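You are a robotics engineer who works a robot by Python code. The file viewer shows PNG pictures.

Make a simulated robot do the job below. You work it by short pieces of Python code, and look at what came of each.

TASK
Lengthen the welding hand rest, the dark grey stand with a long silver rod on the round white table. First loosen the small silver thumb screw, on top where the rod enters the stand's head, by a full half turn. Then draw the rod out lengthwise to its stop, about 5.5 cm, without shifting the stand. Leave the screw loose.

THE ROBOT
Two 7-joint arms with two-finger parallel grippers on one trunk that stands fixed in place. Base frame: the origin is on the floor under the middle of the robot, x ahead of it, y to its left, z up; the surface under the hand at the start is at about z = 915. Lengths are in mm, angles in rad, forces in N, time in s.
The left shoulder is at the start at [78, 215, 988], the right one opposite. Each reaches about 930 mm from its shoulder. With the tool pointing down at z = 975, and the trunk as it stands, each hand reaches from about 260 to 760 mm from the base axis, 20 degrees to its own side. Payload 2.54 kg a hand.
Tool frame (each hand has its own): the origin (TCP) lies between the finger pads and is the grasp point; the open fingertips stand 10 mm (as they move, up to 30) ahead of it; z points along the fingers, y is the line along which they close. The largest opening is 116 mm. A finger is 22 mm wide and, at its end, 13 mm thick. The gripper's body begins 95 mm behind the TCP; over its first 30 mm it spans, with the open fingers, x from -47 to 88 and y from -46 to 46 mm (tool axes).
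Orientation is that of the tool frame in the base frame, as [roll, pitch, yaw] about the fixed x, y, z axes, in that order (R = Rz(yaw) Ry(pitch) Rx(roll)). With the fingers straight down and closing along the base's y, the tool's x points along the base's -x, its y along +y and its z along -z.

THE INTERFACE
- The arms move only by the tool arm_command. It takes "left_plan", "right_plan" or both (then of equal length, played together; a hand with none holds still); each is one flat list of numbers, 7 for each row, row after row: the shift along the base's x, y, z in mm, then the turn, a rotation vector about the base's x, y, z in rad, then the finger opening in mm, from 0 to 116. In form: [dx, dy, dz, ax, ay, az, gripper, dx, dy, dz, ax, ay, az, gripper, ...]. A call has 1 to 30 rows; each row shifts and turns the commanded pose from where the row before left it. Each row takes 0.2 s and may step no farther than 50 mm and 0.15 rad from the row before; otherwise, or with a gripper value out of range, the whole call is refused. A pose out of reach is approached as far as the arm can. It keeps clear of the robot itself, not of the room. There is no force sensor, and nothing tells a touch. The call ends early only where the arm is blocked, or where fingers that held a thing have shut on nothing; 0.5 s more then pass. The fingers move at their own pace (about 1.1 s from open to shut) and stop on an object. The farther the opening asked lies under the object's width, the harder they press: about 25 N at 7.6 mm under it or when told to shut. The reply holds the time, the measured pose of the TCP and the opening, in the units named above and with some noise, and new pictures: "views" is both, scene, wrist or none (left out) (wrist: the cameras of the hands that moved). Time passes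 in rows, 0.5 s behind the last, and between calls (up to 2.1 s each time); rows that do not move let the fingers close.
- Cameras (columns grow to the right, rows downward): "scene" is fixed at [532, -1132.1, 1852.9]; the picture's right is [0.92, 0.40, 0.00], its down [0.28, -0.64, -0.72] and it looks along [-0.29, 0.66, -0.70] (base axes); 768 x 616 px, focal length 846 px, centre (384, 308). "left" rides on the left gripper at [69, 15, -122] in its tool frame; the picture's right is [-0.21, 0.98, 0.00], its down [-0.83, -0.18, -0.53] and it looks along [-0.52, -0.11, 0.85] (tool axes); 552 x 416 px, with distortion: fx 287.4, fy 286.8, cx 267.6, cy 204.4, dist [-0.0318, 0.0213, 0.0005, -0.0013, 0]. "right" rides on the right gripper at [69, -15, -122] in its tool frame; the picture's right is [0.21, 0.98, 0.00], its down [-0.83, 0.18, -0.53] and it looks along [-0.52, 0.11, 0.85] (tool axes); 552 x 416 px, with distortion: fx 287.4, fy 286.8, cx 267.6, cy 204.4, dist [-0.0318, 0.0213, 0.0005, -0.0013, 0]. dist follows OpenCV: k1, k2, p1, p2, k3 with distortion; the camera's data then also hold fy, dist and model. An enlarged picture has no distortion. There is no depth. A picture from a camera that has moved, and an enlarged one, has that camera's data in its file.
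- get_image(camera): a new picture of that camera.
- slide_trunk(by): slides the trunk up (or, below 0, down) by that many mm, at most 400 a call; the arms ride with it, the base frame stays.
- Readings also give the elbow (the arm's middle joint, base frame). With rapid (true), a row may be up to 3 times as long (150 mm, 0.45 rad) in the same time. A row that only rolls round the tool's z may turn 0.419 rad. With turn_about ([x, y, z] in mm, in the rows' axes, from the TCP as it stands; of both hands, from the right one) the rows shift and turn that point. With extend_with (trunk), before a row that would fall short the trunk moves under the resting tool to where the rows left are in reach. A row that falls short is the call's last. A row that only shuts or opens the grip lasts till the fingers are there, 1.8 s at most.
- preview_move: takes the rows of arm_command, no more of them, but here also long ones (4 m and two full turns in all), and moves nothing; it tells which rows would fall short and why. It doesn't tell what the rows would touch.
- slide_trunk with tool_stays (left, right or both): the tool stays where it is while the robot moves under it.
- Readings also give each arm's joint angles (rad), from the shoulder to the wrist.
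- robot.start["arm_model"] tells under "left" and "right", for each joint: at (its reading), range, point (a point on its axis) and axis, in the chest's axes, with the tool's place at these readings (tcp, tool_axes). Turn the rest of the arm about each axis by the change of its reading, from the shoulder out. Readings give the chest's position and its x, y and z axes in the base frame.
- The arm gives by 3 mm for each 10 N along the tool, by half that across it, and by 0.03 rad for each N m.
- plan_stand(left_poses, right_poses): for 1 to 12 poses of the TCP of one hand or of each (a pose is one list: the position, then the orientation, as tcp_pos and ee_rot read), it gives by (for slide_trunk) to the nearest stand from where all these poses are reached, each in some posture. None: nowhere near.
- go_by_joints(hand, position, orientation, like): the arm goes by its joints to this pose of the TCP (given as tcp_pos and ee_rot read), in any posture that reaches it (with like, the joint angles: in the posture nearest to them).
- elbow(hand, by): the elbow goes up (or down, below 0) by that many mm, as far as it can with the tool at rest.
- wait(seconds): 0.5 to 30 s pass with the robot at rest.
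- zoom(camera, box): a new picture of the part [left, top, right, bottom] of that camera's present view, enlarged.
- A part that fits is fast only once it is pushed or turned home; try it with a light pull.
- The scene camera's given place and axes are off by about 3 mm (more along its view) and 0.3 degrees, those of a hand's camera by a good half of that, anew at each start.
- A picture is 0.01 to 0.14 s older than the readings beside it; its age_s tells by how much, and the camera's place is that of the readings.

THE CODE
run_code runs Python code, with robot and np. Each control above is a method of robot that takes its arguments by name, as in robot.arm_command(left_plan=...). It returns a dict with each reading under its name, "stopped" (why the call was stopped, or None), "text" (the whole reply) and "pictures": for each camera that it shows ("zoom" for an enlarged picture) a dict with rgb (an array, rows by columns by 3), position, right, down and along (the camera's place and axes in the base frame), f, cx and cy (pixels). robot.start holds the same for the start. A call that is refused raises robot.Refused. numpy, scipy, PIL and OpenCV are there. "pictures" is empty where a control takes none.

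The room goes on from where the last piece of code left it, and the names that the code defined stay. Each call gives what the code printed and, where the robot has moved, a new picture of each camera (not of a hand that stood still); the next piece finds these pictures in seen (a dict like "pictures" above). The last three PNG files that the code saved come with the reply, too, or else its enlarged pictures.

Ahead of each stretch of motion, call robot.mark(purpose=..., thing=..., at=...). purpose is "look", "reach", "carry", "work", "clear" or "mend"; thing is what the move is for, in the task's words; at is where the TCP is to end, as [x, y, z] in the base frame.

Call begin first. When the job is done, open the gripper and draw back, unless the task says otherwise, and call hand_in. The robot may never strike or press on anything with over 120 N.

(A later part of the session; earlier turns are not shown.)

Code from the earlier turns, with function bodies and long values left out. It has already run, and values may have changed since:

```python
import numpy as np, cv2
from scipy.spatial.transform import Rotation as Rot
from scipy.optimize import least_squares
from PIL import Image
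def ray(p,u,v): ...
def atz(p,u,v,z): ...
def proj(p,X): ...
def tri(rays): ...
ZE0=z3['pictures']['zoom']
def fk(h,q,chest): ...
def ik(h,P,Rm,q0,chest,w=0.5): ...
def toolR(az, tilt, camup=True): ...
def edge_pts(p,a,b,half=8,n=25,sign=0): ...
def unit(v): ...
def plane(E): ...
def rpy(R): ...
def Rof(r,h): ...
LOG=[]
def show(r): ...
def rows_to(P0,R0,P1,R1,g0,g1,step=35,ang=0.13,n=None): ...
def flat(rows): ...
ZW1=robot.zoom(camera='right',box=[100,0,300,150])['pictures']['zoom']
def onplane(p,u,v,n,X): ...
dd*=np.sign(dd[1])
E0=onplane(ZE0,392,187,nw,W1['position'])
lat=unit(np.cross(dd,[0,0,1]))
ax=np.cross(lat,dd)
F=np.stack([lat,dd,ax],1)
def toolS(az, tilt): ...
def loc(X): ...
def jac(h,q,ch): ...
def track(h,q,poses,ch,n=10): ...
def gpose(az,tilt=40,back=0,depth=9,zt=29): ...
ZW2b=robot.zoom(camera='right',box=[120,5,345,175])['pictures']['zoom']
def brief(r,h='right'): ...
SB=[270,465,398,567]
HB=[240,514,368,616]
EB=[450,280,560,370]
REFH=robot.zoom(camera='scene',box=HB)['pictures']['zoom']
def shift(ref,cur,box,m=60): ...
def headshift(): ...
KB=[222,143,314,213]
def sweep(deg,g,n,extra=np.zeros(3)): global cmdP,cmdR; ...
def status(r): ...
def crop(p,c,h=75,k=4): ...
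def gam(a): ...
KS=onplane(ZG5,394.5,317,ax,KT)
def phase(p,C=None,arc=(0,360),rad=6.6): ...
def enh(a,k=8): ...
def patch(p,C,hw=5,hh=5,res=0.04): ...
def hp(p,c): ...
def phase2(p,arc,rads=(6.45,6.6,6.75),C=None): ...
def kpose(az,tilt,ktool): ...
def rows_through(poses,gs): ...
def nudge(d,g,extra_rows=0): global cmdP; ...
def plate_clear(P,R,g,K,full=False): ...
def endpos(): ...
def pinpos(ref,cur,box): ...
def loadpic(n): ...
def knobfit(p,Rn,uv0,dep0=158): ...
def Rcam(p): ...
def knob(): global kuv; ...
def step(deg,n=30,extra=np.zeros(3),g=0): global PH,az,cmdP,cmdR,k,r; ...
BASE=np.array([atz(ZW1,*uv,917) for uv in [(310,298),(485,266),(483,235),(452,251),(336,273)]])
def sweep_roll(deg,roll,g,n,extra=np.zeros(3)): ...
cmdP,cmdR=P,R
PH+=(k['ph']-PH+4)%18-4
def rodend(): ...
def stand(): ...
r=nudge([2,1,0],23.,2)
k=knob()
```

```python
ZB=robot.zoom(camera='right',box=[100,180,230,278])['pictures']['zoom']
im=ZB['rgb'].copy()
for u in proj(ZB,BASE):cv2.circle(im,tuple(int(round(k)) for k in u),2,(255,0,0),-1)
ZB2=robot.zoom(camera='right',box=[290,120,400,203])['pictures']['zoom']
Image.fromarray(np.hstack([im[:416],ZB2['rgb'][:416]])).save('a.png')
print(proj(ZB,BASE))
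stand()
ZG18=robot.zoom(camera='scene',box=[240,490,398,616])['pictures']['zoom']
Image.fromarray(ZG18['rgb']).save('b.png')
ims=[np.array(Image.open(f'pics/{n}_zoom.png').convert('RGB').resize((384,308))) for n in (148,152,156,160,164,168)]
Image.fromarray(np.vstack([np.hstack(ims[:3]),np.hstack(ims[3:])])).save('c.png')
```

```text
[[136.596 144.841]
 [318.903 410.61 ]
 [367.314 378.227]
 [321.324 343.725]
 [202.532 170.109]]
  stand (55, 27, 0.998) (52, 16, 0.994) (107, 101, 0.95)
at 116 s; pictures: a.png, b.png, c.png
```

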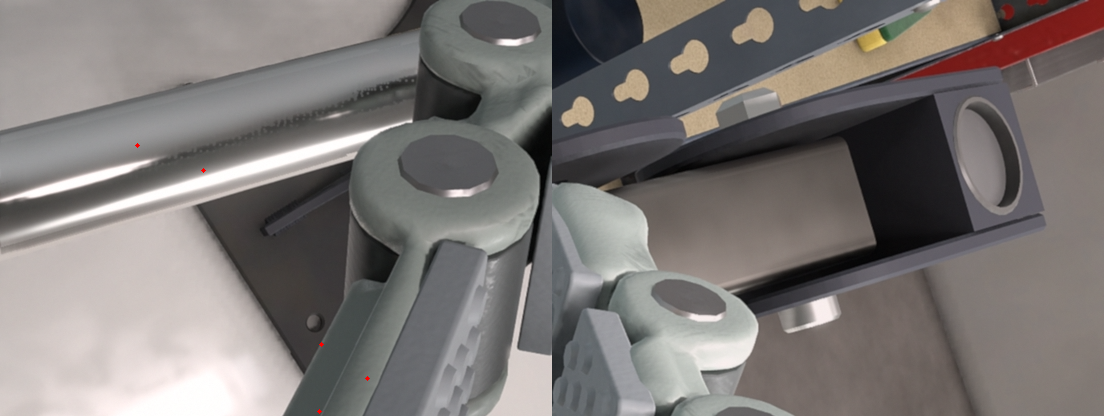

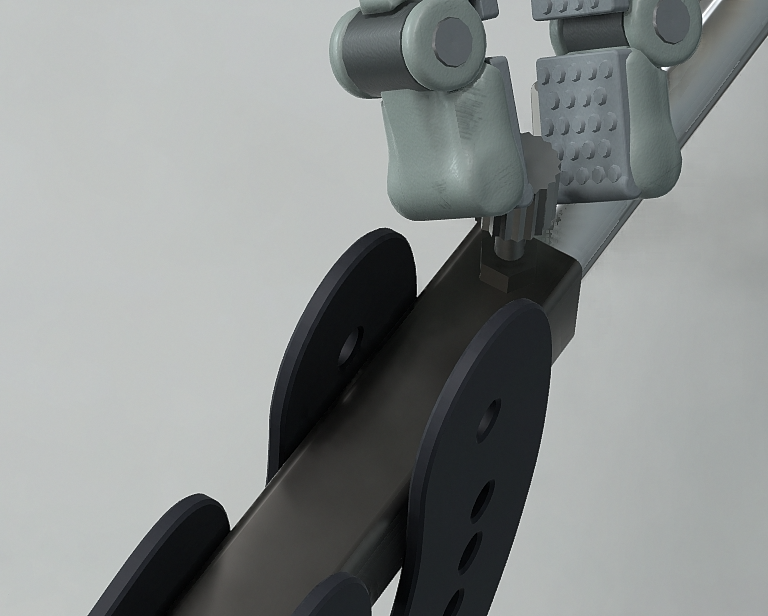

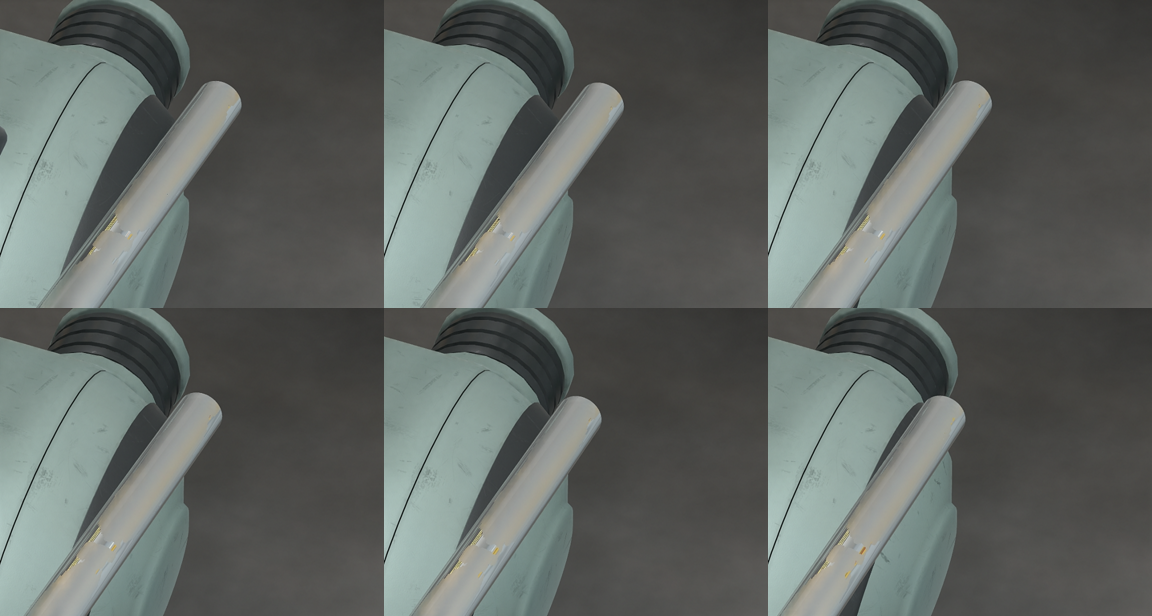

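```python
h=atz(ZB,314,322,917);a=atz(ZB,196,208,917);b=atz(ZB,303,372,917);print('hole',h,h-BASE[3],'edge dir',np.degrees(np.arctan2(*(a-b)[[1,0]])),np.degrees(np.arctan2(*(BASE[0]-BASE[1])[[1,0]])))
print('rib',atz(ZB,267,235,917),atz(ZW1,392,258,917))
kuv=np.array([291,197.]);k=knob()
Pn=np.array(r['right_tcp_pos']);Rn=Rof(r,'right')
print(k['C'],Rn.T@(k['C']-Pn))
X,e=tri([ray(k['p'],*k['uv']),ray(ZG18,518,165)]);print(X,e,Rn.T@(X-Pn),plate_clear(Pn,Rn,16.2,X),plate_clear(Pn,Rn,23,X))
print('rod end if level',atz(ZE0,392+107,187+101,E0[2])-E0,'knob',atz(ZG18,518,165,KS[2])-KS)
```

```text
hole [ 297.248 -871.177  917.   ] [ 8.848 -0.664  0.   ] edge dir 9.548877194926058 10.727111597909941
rib [ 335.075 -867.711  917.   ] [ 328.826 -865.79   917.   ]
  knob [292.626 195.137] 162.7 phase 15.37 score 0.82
[ 359.035 -814.095 1260.162] [-2.858  1.123 24.875]
[ 359.841 -811.871 1262.202] [np.float64(0.8562125143599444), np.float64(0.8562125143599207)] [-1.062  0.173 22.502] [2.6, 17.5] [2.5, 19.1]
rod end if level [ 24.337 -16.505   0.   ] knob [10.064 -1.241  0.   ]
at 116 s; pictures: 180_zoom.png
```

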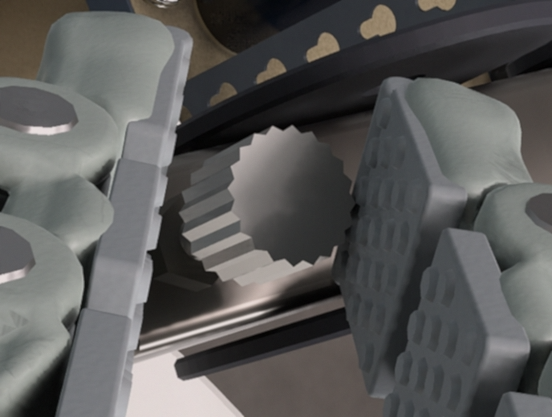

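```python
F0,ax0,dd0,lat0=F.copy(),ax.copy(),dd.copy(),lat.copy()
def setframe(yaw,pitch):
    global F,ax,dd,lat
    F=Rot.from_euler('z',yaw,degrees=True).as_matrix()@Rot.from_rotvec(lat0*np.radians(pitch)).as_matrix()@F0
    lat,dd,ax=F.T
setframe(-2,-1.7)
KC=np.array([359.5,-812.8,1263.])
p1=(cmdP+[3,1.5,0]+7*ax,cmdR)
Pe,Re=kpose(-20,45,[-13,0,32])
rv=Rot.from_matrix(Re@cmdR.T).as_rotvec();tip=np.array([-11,0,30.])
T0=p1[0]+cmdR@tip;T1=Pe+Re@tip;poses=[p1]
for f in np.linspace(0,1,13)[1:]:
    Rf=Rot.from_rotvec(rv*f).as_matrix()@cmdR;poses.append((T0+min(1,f*4)*(T1-T0)-Rf@tip,Rf))
rows,P,R=rows_through(poses,[23.]*13)
print(robot.preview_move(right_plan=flat(rows))['text'])
robot.mark(purpose='mend',thing='thumb screw',at=[float(x) for x in P])
r=robot.arm_command(right_plan=flat(rows),views='none');cmdP,cmdR=P,R;az=-20;kt=np.array([-13,0,32.]);status(r);LOG.append(r)
stand()
KA13=robot.zoom(camera='right',box=KB)['pictures']['zoom']
ZG19=robot.zoom(camera='scene',box=SB)['pictures']['zoom']
ZB=robot.zoom(camera='right',box=[170,130,330,250])['pictures']['zoom']
```

```text
every row is in reach
119.1 None right [371.9, -792.3, 1289.9] [-3.039, -0.991, -2.095] 23.2 [2.129, 0.339, 1.051, 0.744, 0.813, 1.332, 0.653] [346.4, -349.6, 1228.0] [48.2, 0.5, 1048.1]
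meas-cmd [ 5.871  1.947 -1.493] knob pt [ 364.973 -810.828 1261.585] turn 0.6895167622878415
  stand (58, 27, 0.998) (54, 15, 0.993) (286, -114, 0.62)
at 119 s; pictures: scene, right, 185_zoom.png, 186_zoom.png, 187_zoom.png
```

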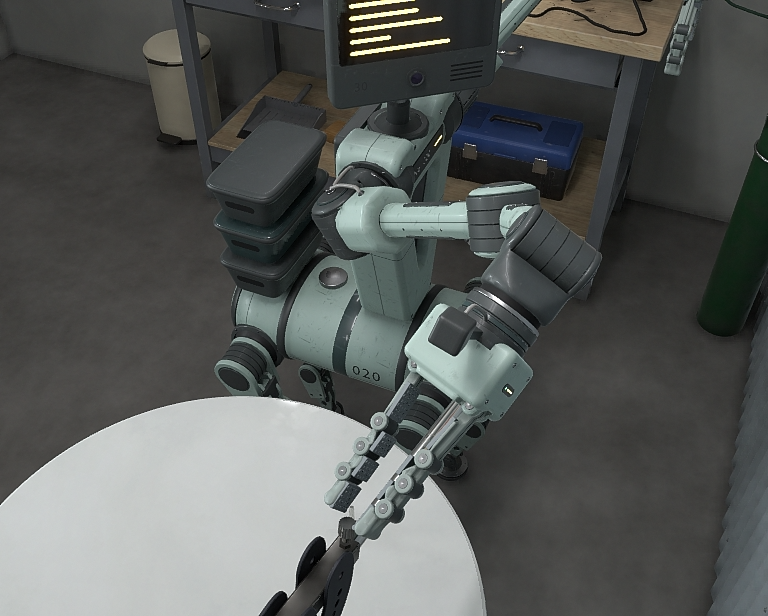

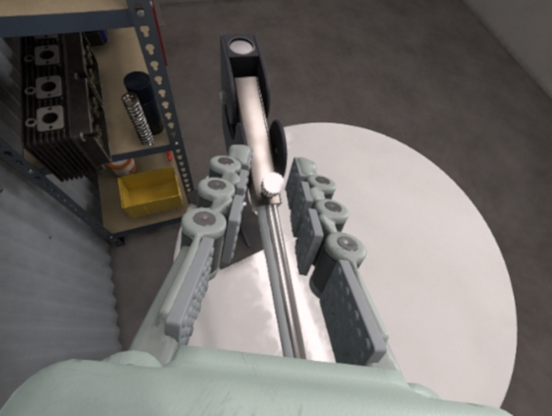

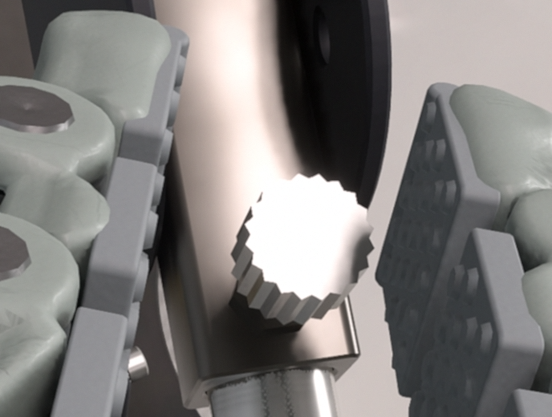

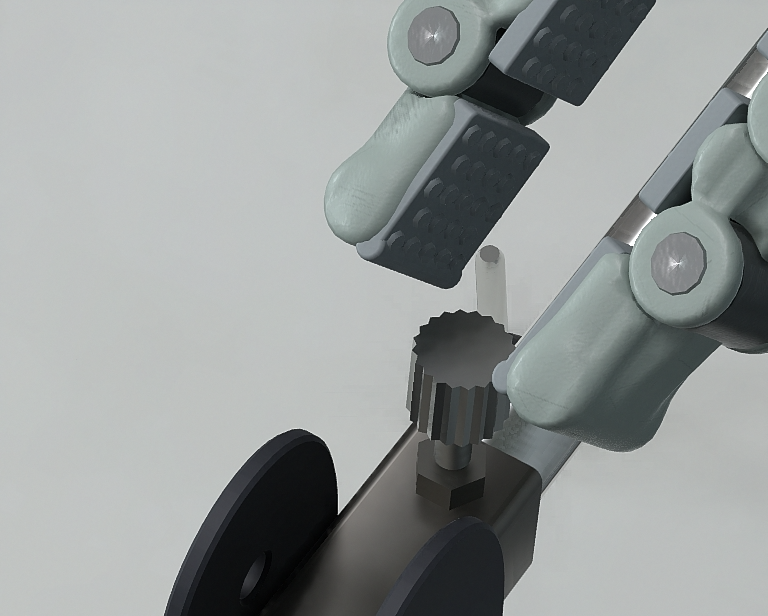

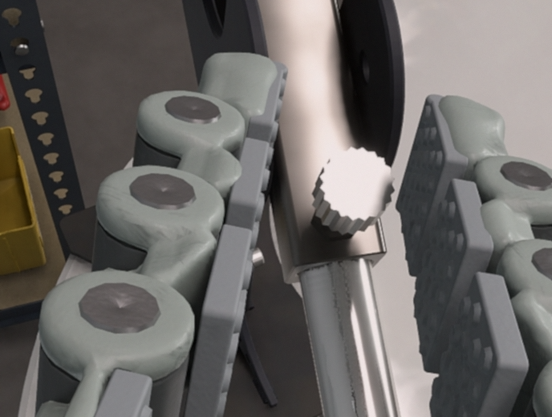

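```python
k=knobfit(KA13,Rcam(KA13),(309,234),175);print(k['uv'],k['dep'],k['ph'],k['score'])
Pn=np.array(r['right_tcp_pos']);Rn=Rof(r,'right')
X,e=tri([ray(KA13,*k['uv']),ray(ZG19,464,349)]);print(X,e,Rn.T@(X-Pn))
Q={'knob':X}
for nm,a,b in [('R+x',(433,87),(367,259)),('R-x',(378,280),(455,288)),('L+x',(188,32),(493,376)),('pinL',(25,108),(680,263))]:
    Q[nm],e=tri([ray(KA13,*a),ray(ZG19,*b)]);print(nm,Rn.T@(Q[nm]-Pn),np.round(e,2))
q=np.array(r['right_joint angles']);print('fk-cmd',np.array(r['chest axes']).T@fk('right',q,np.zeros(3))[0]+r['chest position']-cmdP)
print(r['text'])
```

```text
[309.608 235.824] 179.2258382808578 17.59799552715575 0.8498391966690326
[ 359.597 -810.556 1261.359] [np.float64(1.2248062728460454), np.float64(1.2248062728458617)] [-11.844   4.989  33.676]
R+x [ 8.654 12.712 29.562] [0.72 0.72]
R-x [-12.837  12.212  28.9  ] [1.26 1.26]
L+x [  8.845 -11.668  29.108] [1.39 1.39]
pinL [ 10.304 -23.839   2.239] [1.42 1.42]
fk-cmd [ 6.483  1.601 -1.687]
time: 119.1
left_tcp_pos: [466.8, 214.8, 1205.6]
left_ee_rot: [3.141, 0.001, 3.141]
left_width: 115.9
left_joint angles: [2.555, 0.668, -1.88, 1.405, -0.857, 2.011, -2.361]
left_elbow: [241.1, 417.9, 1284.0]
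right_tcp_pos: [371.9, -792.3, 1289.9]
right_ee_rot: [-3.039, -0.991, -2.095]
right_width: 23.2
right_joint angles: [2.129, 0.339, 1.051, 0.744, 0.813, 1.332, 0.653]
right_elbow: [346.4, -349.6, 1228.0]
right joints allow a turn about the tool's z of: [2.443, -4.014]
trunk travel left (down, up): [-284.0, 5.0]
chest position: [48.2, 0.5, 1048.1]
chest axes: [[1.0, 0.0, 0.0], [0.0, 1.0, -0.0001], [0.0, 0.0001, 1.0]]
at 119 s; pictures: none, as the robot has not moved
```

```python
dl=Rn@np.array([0,4.5,0]);dn=Rn@np.array([-5.1,0,9.5])
cmdP=Pn.copy()
robot.mark(purpose='reach',thing='thumb screw',at=[float(x) for x in cmdP+dl+dn])
r=robot.arm_command(right_plan=flat([np.r_[0.8*dl+0.1*dn,0,0,0,23.],np.r_[0.2*dl+0.45*dn,0,0,0,23.],np.r_[0.45*dn,0,0,0,23.]]),views='none')
cmdP=cmdP+dl+dn;kt=np.array([-4.7,0,24.7]);status(r)
kuv=np.array([279,221.]);k=knob()
Pn=np.array(r['right_tcp_pos']);Rn=Rof(r,'right')
X,e=tri([ray(k['p'],*k['uv']),ray(ZG19,464,349)]);print(X,e,Rn.T@(X-Pn))
ZG20=robot.zoom(camera='scene',box=SB)['pictures']['zoom']
```

```text
120.8 None right [364.4, -797.3, 1282.0] [-3.038, -0.99, -2.093] 23.2 [2.112, 0.326, 1.061, 0.803, 0.824, 1.297, 0.627] [353.2, -344.0, 1225.9] [48.2, 0.5, 1048.1]
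meas-cmd [-1.716 -1.995  1.796] knob pt [ 357.655 -814.141 1264.591] turn 0.83625904484199
  knob [274.06  236.988] 168.8 phase 17.33 score 0.86
[ 360.376 -811.62  1263.185] [np.float64(0.9835933424400971), np.float64(0.9835933424399881)] [-7.818 -1.321 22.636]
at 121 s; pictures: scene, right, 190_zoom.png, 191_zoom.png
```

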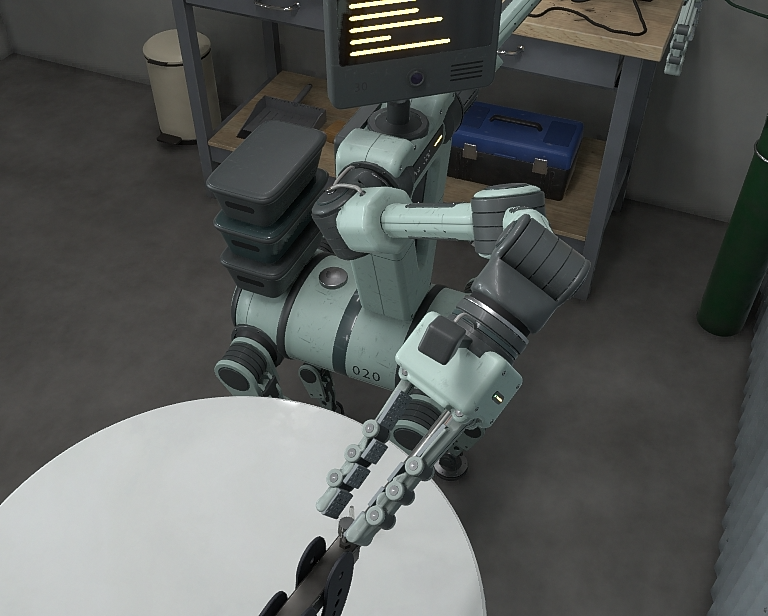

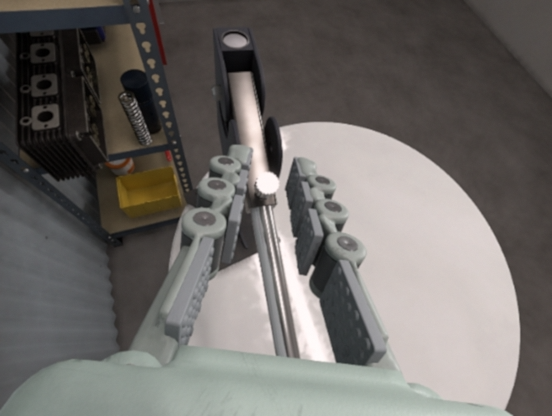

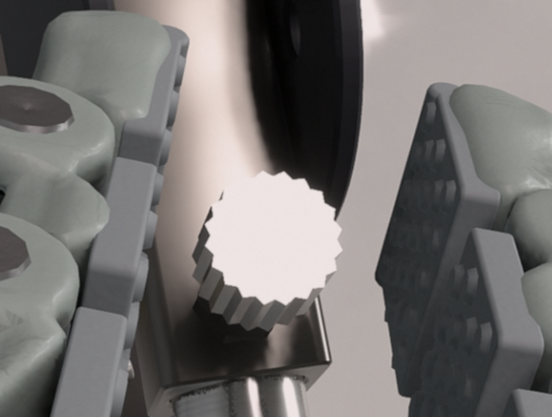

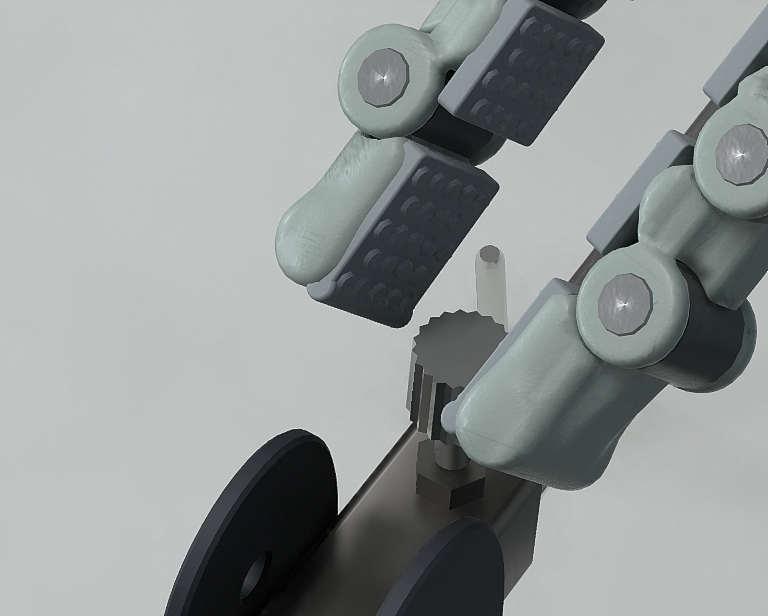

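```python
Xp,e=tri([ray(k['p'],25,108),ray(ZG20,624,304)]);kt=Rn.T@(X-Xp)+[12.2,-24.2,2.7];print(kt);kt[1]=0
REF2=robot.zoom(camera='scene',box=HB)['pictures']['zoom']
def stand2():
    z=robot.zoom(camera='scene',box=HB)['pictures']['zoom']
    a=shift(REF2,z,(320,200,460,430),60);b=shift(REF2,z,(100,445,295,595),60)
    print('  stand',a,b);return np.array(a[:2]),np.array(b[:2])
PH=k['ph']
robot.mark(purpose='work',thing='thumb screw',at=[float(x) for x in sweep(58,0,1)[1]])
r=robot.arm_command(right_plan=[0,0,0,0,0,0,3.],views='none');cmdP=np.array(r['right_tcp_pos']);status(r);stand2()
for i in range(4):
    d=step(3.0,g=3.);a,b=stand2()
    if d>2.8 or r['stopped'] or np.abs(a).max()>6:break
```

```text
[-5.998 -0.12  24.775]
121.8 None right [364.3, -797.3, 1282.0] [-3.038, -0.99, -2.093] 13.5 [2.112, 0.325, 1.061, 0.805, 0.824, 1.297, 0.627] [353.2, -344.0, 1225.9] [48.2, 0.5, 1048.1]
meas-cmd [0. 0. 0.] knob pt [ 357.886 -813.581 1263.465] turn 0.83625904484199
  stand (0, 0, 1.0) (0, 0, 1.0)
  knob [271.431 236.705] 168.4 phase 0.39 score 0.78
128.1 None az -17.0 knob + 1.06 rate 0.17 total 18.4 w 13.5 err [ 0.734  0.218 -0.053] pt [ 358.645 -813.402 1263.433] clear [15.5, 10.1]
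  stand (4, 2, 1.0) (4, 0, 1.0)
  knob [271.173 237.286] 168.6 phase 2.05 score 0.78
134.1 None az -14.0 knob + 1.66 rate 0.28 total 20.1 w 13.5 err [ 3.081  1.369 -1.013] pt [ 361.039 -812.329 1262.527] clear [15.3, 10.8]
  stand (8, 3, 1.0) (7, 0, 0.999)
at 134 s; pictures: scene, right, 198_zoom.png, 200_zoom.png, 201_zoom.png
```

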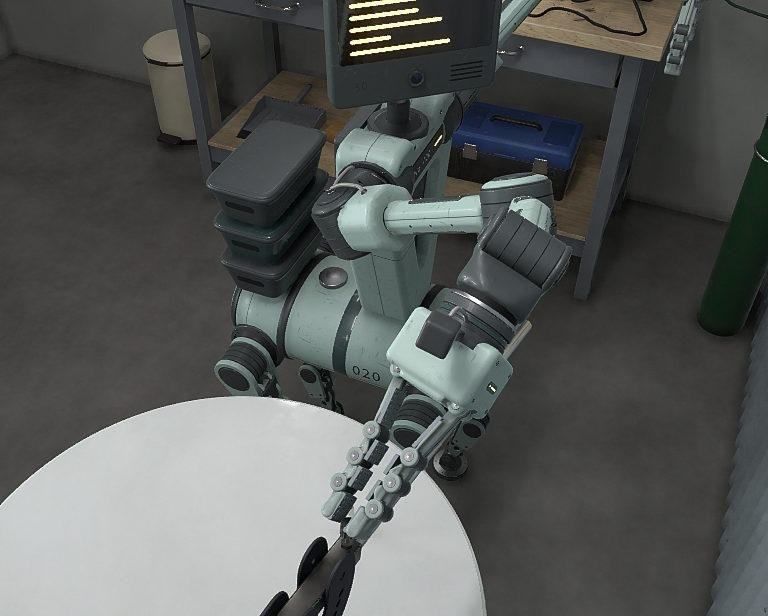

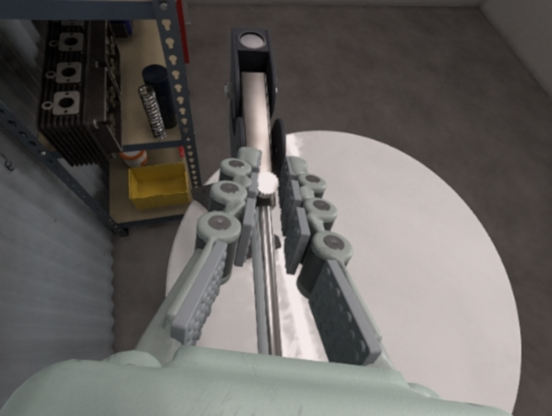

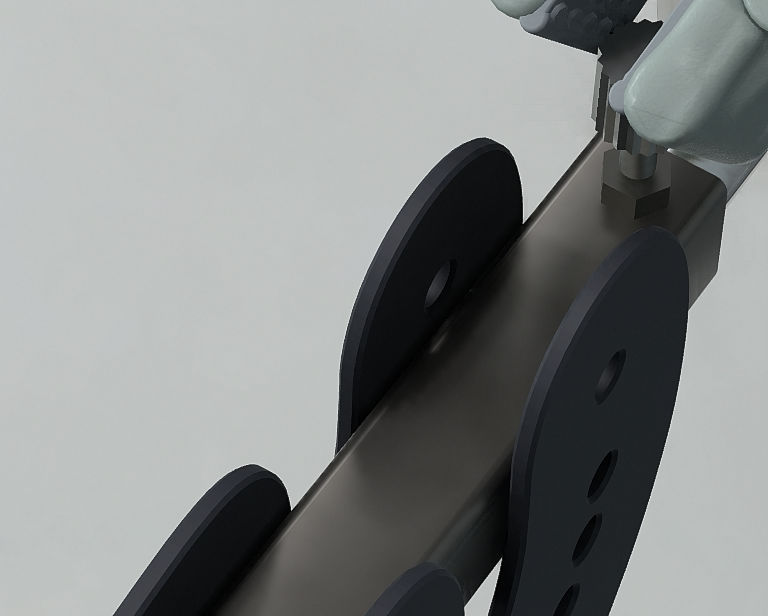

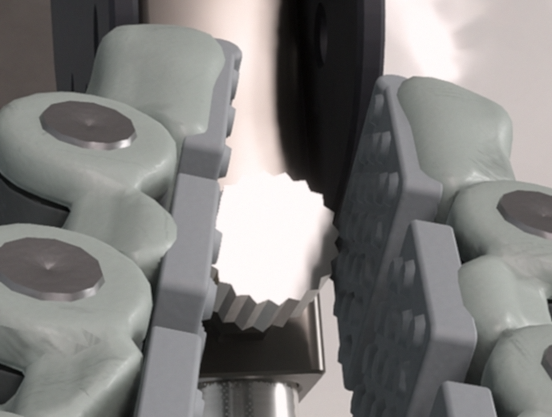

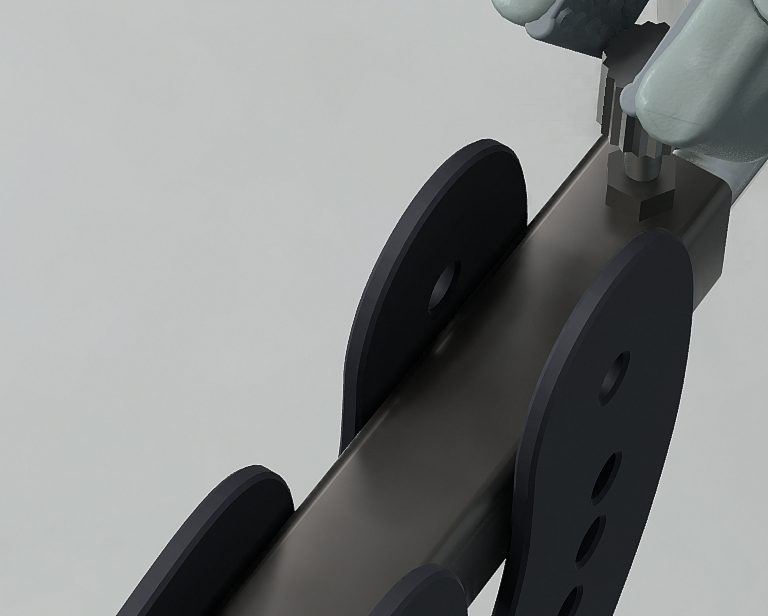

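```python
def step(deg,n=30,extra=np.zeros(3),g=3.,quiet=False):
    global r,cmdP,cmdR,az,PH,k
    Rn=Rof(r,'right');rv=ax*np.radians(deg)/n;t0=r['time']
    rows=[np.r_[np.round(extra,1) if i==0 else np.zeros(3),rv,g] for i in range(n)]
    _,P,R=sweep(deg,g,1,np.round(extra,1))
    r=robot.arm_command(right_plan=flat(rows),views='none',turn_about=[float(x) for x in Rn@kt]);cmdP,cmdR=P,R;az+=deg;LOG.append(r)
    k=knob();d=(k['ph']-PH+4)%18-4;PH+=d
    Pn=np.array(r['right_tcp_pos']);Rn=Rof(r,'right')
    print(r['time'],r['stopped'],'az',round(az,1),'knob +',round(d,2),'total',round(PH,1),'w',r['right_width'],'err',Pn-cmdP,'pt',Pn+Rn@kt,'rot err',np.degrees(Rot.from_matrix(Rn@toolS(az,45).T).as_rotvec()))
    return d
robot.mark(purpose='work',thing='thumb screw',at=[float(x) for x in sweep(52,0,1)[1]])
for i in range(4):
    d=step(3.0,extra=[-1.0,-0.2,0.2]);a,b=stand2()
    if d>2.9 or r['stopped'] or np.abs(a).max()>25:break
stand()
```

```text
knob [270.473 237.87 ] 168.7 phase 4.15 score 0.79
140.5 None az -11.0 knob + 2.1 total 22.2 w 13.5 err [ 3.341  1.353 -1.981] pt [ 360.411 -812.617 1261.798] rot err [-0.439  0.592  0.672]
  stand (8, 1, 1.0) (7, 0, 1.0)
  knob [270.161 239.546] 168.9 phase 6.04 score 0.8
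146.6 None az -8.0 knob + 1.88 total 24.0 w 13.5 err [ 3.612  2.572 -0.457] pt [ 359.67  -811.551 1263.483] rot err [-0.322  0.609  0.644]
  stand (3, -2, 1.0) (3, -2, 1.0)
  knob [270.15  240.174] 169.1 phase 8.56 score 0.81
152.6 None az -5.0 knob + 2.52 total 26.6 w 13.5 err [ 3.491  2.324 -1.44 ] pt [ 358.519 -811.967 1262.676] rot err [-0.29   0.465  0.389]
  stand (-4, -3, 1.0) (-3, -1, 1.0)
  knob [269.247 241.23 ] 169.4 phase 10.53 score 0.82
158.8 None az -2.0 knob + 1.96 total 28.5 w 13.4 err [ 2.677  1.112 -1.631] pt [ 356.839 -813.477 1262.762] rot err [-0.582  0.274  0.622]
  stand (-15, -4, 0.999) (-13, -1, 0.998)
  stand (44, 20, 0.998) (42, 14, 0.997) (69, 96, 0.95)
at 159 s; pictures: scene, right, 214_zoom.png, 215_zoom.png, 216_zoom.png
```

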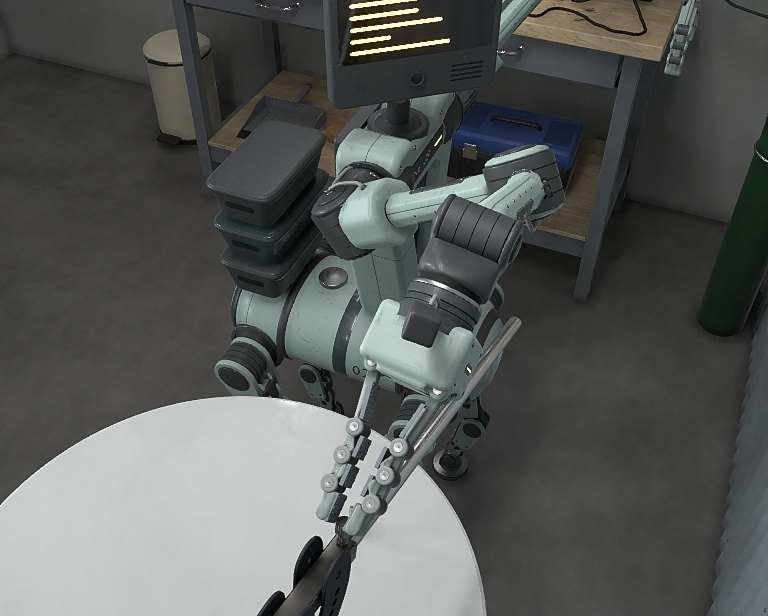

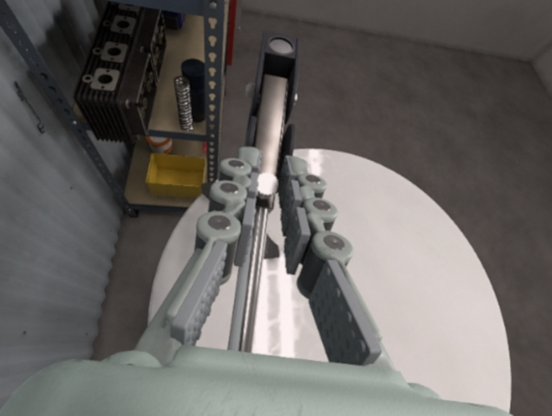

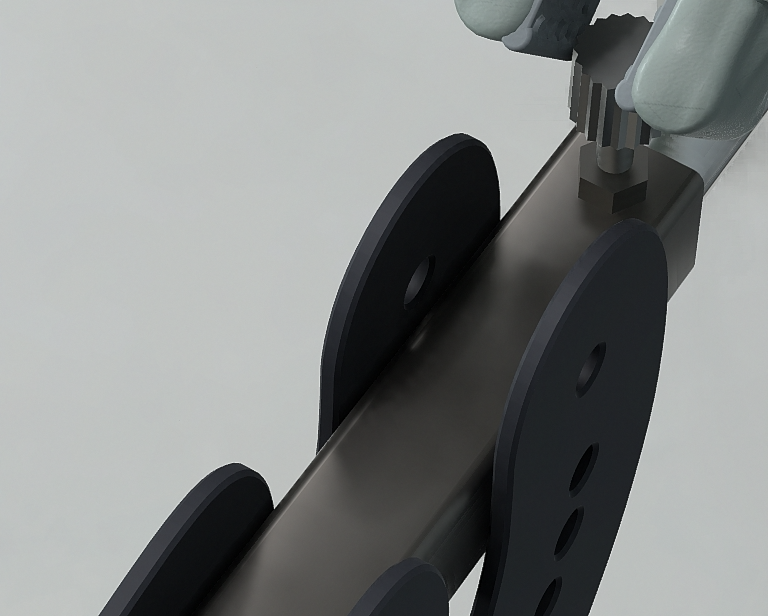

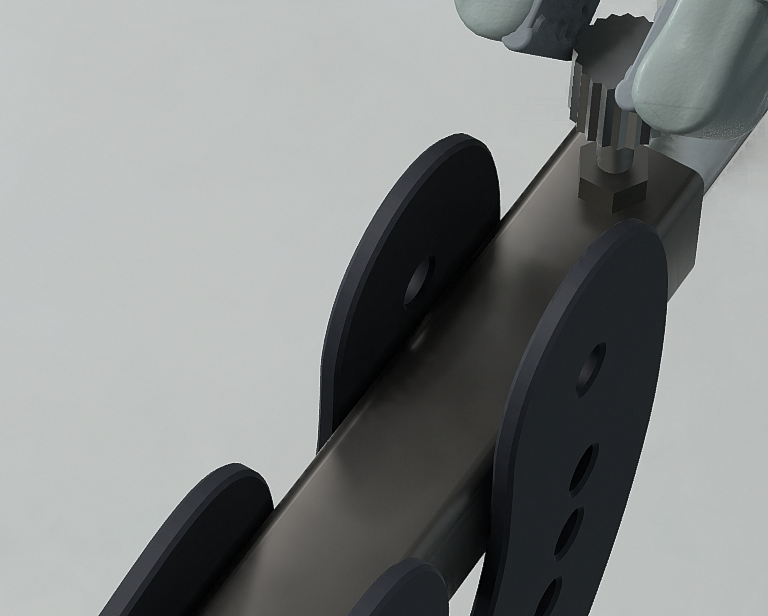

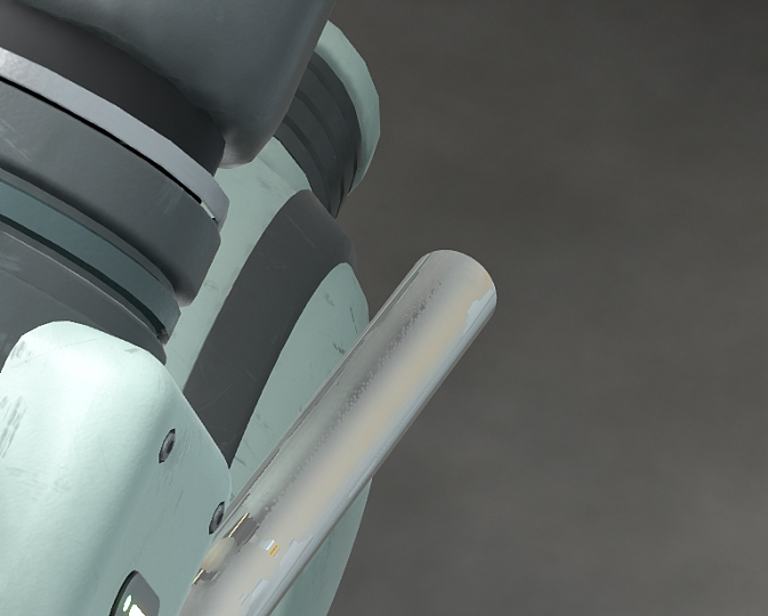

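```python
def basepic(box=[200,195,330,293],fn='a.png'):
    global ZB
    ZB=robot.zoom(camera='right',box=box)['pictures']['zoom']
    im=ZB['rgb'].copy()
    for u in proj(ZB,BASE):cv2.circle(im,tuple(int(round(k)) for k in u),2,(255,0,0),-1)
    Image.fromarray(im).save(fn)
basepic()
print('post top',F0.T@(onplane(ZW2b,265,58,ax0,KS-5*ax0)-KS))
```

```text
post top [  -2.161 -101.119   -5.   ]
at 159 s; pictures: a.png
```

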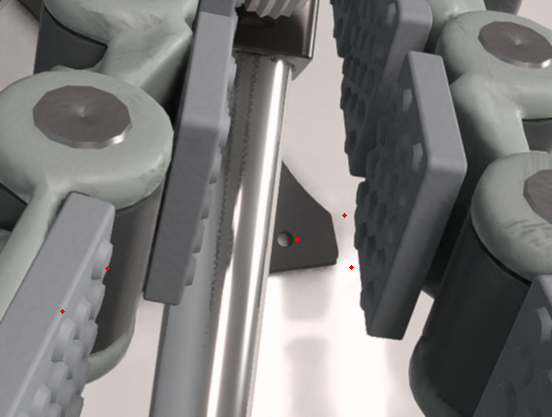

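```python
import io,contextlib
def quiet(f,*a,**kw):
    with contextlib.redirect_stdout(io.StringIO()):return f(*a,**kw)
def rodend():
    z=robot.zoom(camera='scene',box=EB)['pictures']['zoom']
    def feat(p):
        a=cv2.GaussianBlur(p['rgb'].astype(np.float32),(0,0),1.5);l=a.mean(2);return (np.clip((l-90)/20,0,1)*np.clip((a[...,0]-a[...,1]+11)/4,0,1)).astype(np.float32)
    T=feat(ZE0)[140:250,335:445];c=cv2.matchTemplate(feat(z),T,cv2.TM_SQDIFF)/T.size;j,i=np.unravel_index(c.argmin(),c.shape)
    return int(i-335),int(j-140),round(float(c.min()),3)
def stroke(azmax,rate=2.7,goal=999):
    a,b,e=quiet(stand);a0=np.array(a[:2])
    while az+rate<=azmax+0.5 and PH<goal:
        c=float(np.clip(-a[0]/7.3*0.5,-1,1)) if abs(a[0])>2 else 0.
        d=quiet(step,rate,extra=np.array([c,0.15*c,0]));a,b,e=quiet(stand)
        Pn=np.array(r['right_tcp_pos']);Rn=Rof(r,'right')
        print(r['time'],'az %.1f +%.2f tot %.1f'%(az,d,PH),'uv',k['uv'].round(0),'dep %.1f sc %.2f'%(k['dep'],k['score']),'w',r['right_width'],'pt',(Pn+Rn@kt).round(1),a[:2],b[:2],e)
        if r['stopped'] or k['score']<0.6 or np.abs(a[:2]).max()>max(np.abs(a0).max()+10,20) or abs(k['uv'][1]-228)>28 or k['dep']>172.5:
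            print('halt',r['stopped']);break
stroke(38)
basepic()
```

```text
165.1 az 0.7 +2.11 tot 30.6 uv [269. 243.] dep 169.4 sc 0.80 w 13.4 pt [ 355.  -813.8 1263.3] (41, 22) (40, 15) (63, 94, 0.022)
171.2 az 3.4 +2.19 tot 32.8 uv [270. 245.] dep 169.6 sc 0.79 w 13.4 pt [ 355.7 -813.9 1262.5] (35, 19) (35, 13) (45, 88, 0.022)
177.4 az 6.1 +1.62 tot 34.4 uv [269. 247.] dep 169.4 sc 0.81 w 13.4 pt [ 355.2 -813.  1263.7] (32, 17) (31, 14) (35, 85, 0.022)
183.7 az 8.8 +1.65 tot 36.1 uv [268. 250.] dep 170.1 sc 0.83 w 13.4 pt [ 353.1 -814.5 1262.4] (23, 12) (24, 11) (7, 77, 0.025)
189.8 az 11.5 +1.21 tot 37.3 uv [268. 252.] dep 169.9 sc 0.87 w 13.4 pt [ 353.1 -813.1 1263.6] (21, 13) (22, 12) (2, 75, 0.027)
196.7 az 14.2 +1.45 tot 38.7 uv [267. 254.] dep 169.5 sc 0.87 w 13.4 pt [ 352.5 -813.9 1263.6] (15, 10) (17, 11) (-16, 70, 0.028)
202.8 az 16.9 +1.71 tot 40.4 uv [266. 257.] dep 169.8 sc 0.86 w 13.4 pt [ 350.6 -814.3 1262.1] (5, 4) (8, 8) (-46, 60, 0.032)
halt None
at 203 s; pictures: scene, right, a.png
```

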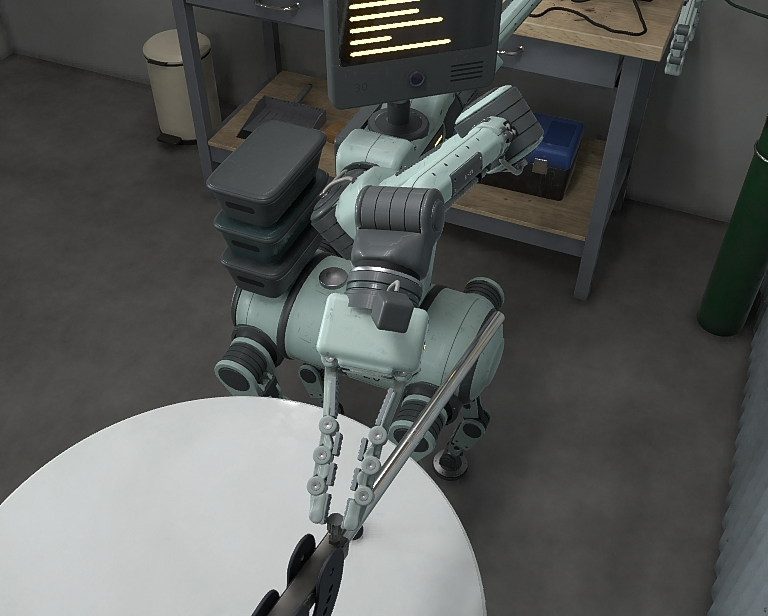

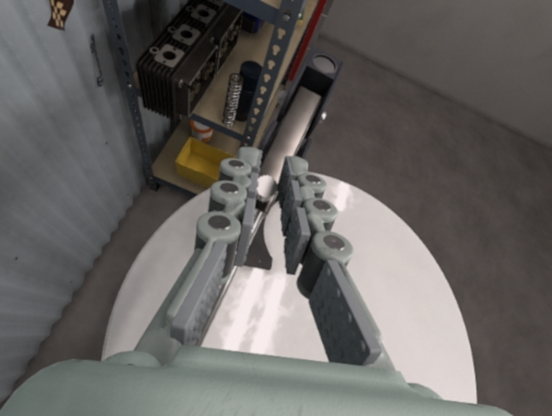

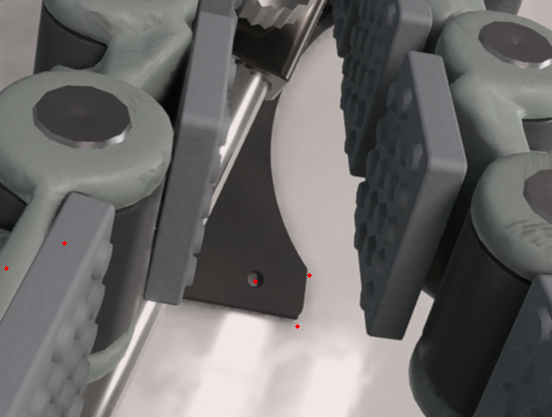

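```python
PLT=KS+F0@[-13,-38,-8]   # the tracked plate
def headpose(a,e):
    def f(x):
        Rr=Rot.from_euler('z',x[0],degrees=True).as_matrix()@Rot.from_rotvec(lat0*np.radians(x[1])).as_matrix()
        piv=KS+F0@[0,-80,-30];T=lambda X:piv+Rr@(X-piv)+[x[2],x[3],0]
        return np.r_[proj(REFH,T(PLT))[0]-proj(REFH,PLT)[0]-a[:2],proj(ZE0,T(E0))[0]-proj(ZE0,E0)[0]-e[:2]]
    return least_squares(f,np.zeros(4)).x
for a,e in [((-5,-10),(-58,-9)),((1,-9),(-28,-62)),((26,-5),(30,-3)),((41,19),(-33,21)),((55,27),(107,101)),((5,4),(-46,60))]:print(headpose(np.array(a),np.array(e)))
hp=headpose(np.array([5,4]),np.array([-46,60]));az-=hp[0]+2;setframe(*hp[:2]);YAW=hp[0]
k=knob();PH+=(k['ph']-PH+9)%18-9;print(PH,az)
def ktool(k):
    Rc=Rcam(k['p']);c=Rc.T@(k['C']-k['p']['position'])*0.982+[69,-15,-122]+[0.8,0,0.2];c[1]=0;return c
print(ktool(k))
def stroke(azmax,rate=2.7,goal=999,uvt=228):
    global kt,az,YAW,PH
    a,b,e=quiet(stand);a0=np.array(a[:2]);dv=0;x0=a0[0]
    while az+rate<=azmax+0.5 and PH<goal:
        c=float(np.clip(-(a[0]-8)/7.3*0.4,-.6,.6)) if abs(a[0]-8)>3 else 0.
        Rn=Rof(r,'right');fw=unit(Rn[:,2]-ax*(Rn[:,2]@ax));v=k['uv'][1]
        cw=float(np.clip(-0.10*dv-0.006*(v-uvt),-.4,.4))
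        kt=ktool(k)
        d=quiet(step,rate,extra=np.array([c,0.15*c,0])+cw*fw);a,b,e=quiet(stand);dv=k['uv'][1]-v
        if e[2]<0.06:
            hp=headpose(np.array(a),np.array(e));setframe(*hp[:2]);az-=hp[0]-YAW;PH-=hp[0]-YAW;YAW=hp[0]
        else:hp=None
        Pn=np.array(r['right_tcp_pos']);Rn=Rof(r,'right')
        print(r['time'],'az %.1f +%.2f tot %.1f'%(az,d,PH),'uv',k['uv'].round(0),'dep %.1f sc %.2f'%(k['dep'],k['score']),'w',r['right_width'],'pt',(Pn+Rn@kt).round(1),a[:2],e,None if hp is None else hp.round(1))
        if r['stopped'] or k['score']<0.6 or np.abs(a[:2]).max()>28 or abs(k['uv'][1]-228)>36 or k['dep']>172.5:
            print('halt',r['stopped']);break
robot.mark(purpose='work',thing='thumb screw',at=[float(x) for x in sweep(24,0,1)[1]])
stroke(42)
basepic()
```

```text
[ 1.206 -0.351 -0.379  1.275]
[0.917 1.074 0.555 1.211]
[-0.258  0.099  2.547  1.898]
[ 1.417 -0.762  6.991  0.065]
[-1.898 -1.393  6.296 -0.692]
[ 0.811 -1.721  1.028  0.155]
  knob [266.476 256.739] 169.9 phase 1.7 score 0.86
37.70386234483974 14.089245618485853
[-8.569  0.    24.889]
208.9 az 16.8 +0.35 tot 38.0 uv [267. 260.] dep 170.1 sc 0.87 w 13.4 pt [ 350.3 -813.4 1260. ] (5, 3) (-47, 59, 0.032) [ 0.8 -1.7  1.   0.3]
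215.0 az 19.5 +0.84 tot 38.9 uv [266. 263.] dep 169.7 sc 0.86 w 13.4 pt [ 349.8 -814.  1260.7] (5, 3) (-48, 60, 0.035) [ 0.8 -1.7  1.   0.3]
221.3 az 22.2 +0.99 tot 39.9 uv [265. 265.] dep 170.0 sc 0.85 w 13.4 pt [ 349.9 -813.6 1261.1] (5, 4) (-47, 61, 0.038) [ 0.8 -1.8  1.   0.2]
halt None
at 221 s; pictures: scene, right, a.png
```

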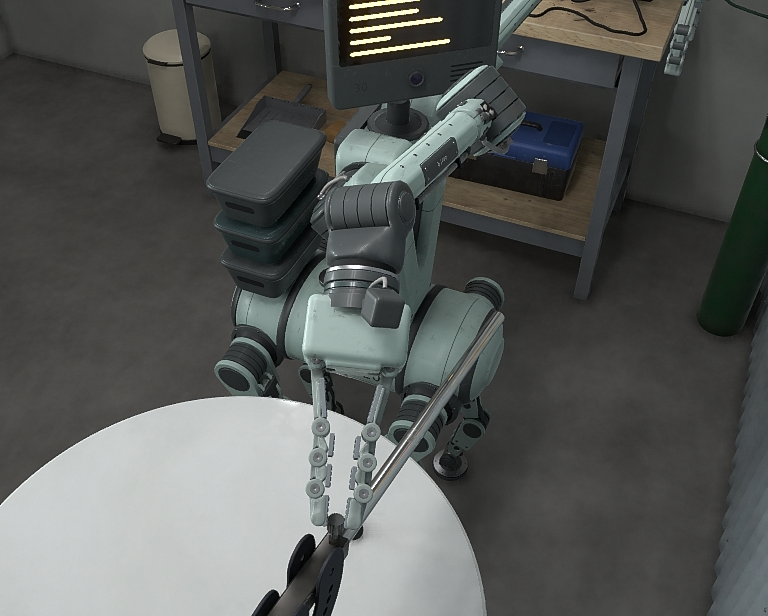

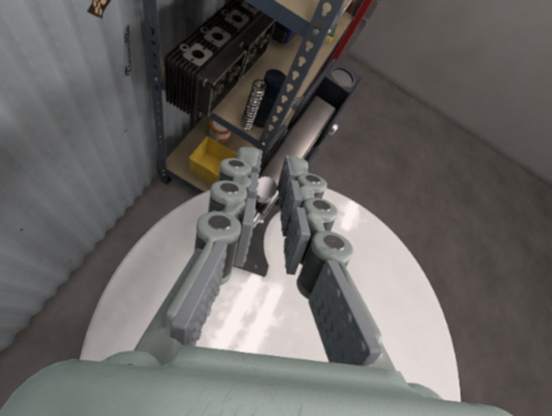

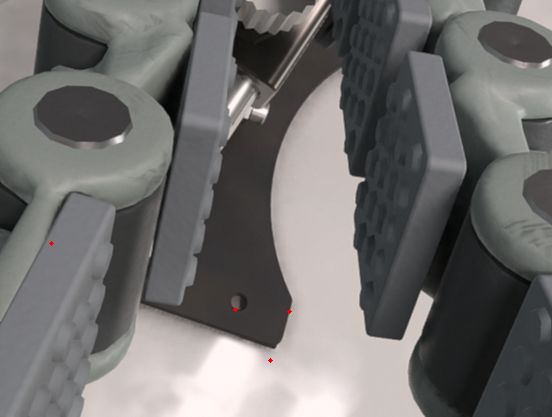

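```python
for i in range(3):
    kt=ktool(k)
    d=step(2.7,extra=[1.2,0.5,0] if i==0 else [0,0,0]);stand()
```

```text
knob [265.396 265.846] 169.9 phase 4.82 score 0.85
227.8 None az 24.9 knob + 0.95 total 40.8 w 13.4 err [ 2.443  0.449 -1.291] pt [ 350.244 -812.432 1260.419] rot err [-1.549  0.89   1.538]
  stand (6, 1, 0.997) (9, 5, 0.997) (-47, 64, 0.032)
  knob [265.257 267.006] 169.8 phase 5.61 score 0.81
233.9 None az 27.6 knob + 0.79 total 41.6 w 13.4 err [ 1.907  0.631 -0.936] pt [ 349.681 -812.008 1260.812] rot err [-1.394  0.845  1.61 ]
  stand (6, 3, 0.997) (9, 8, 0.997) (-46, 66, 0.031)
  knob [264.741 268.887] 169.5 phase 6.35 score 0.78
240.0 None az 30.3 knob + 0.75 total 42.4 w 13.4 err [ 2.054  0.531 -0.885] pt [ 349.737 -811.941 1260.872] rot err [-1.416  0.997  1.755]
  stand (6, 4, 0.997) (9, 8, 0.997) (-46, 68, 0.032)
at 240 s; pictures: scene, right, 277_zoom.png, 278_zoom.png, 279_zoom.png
```

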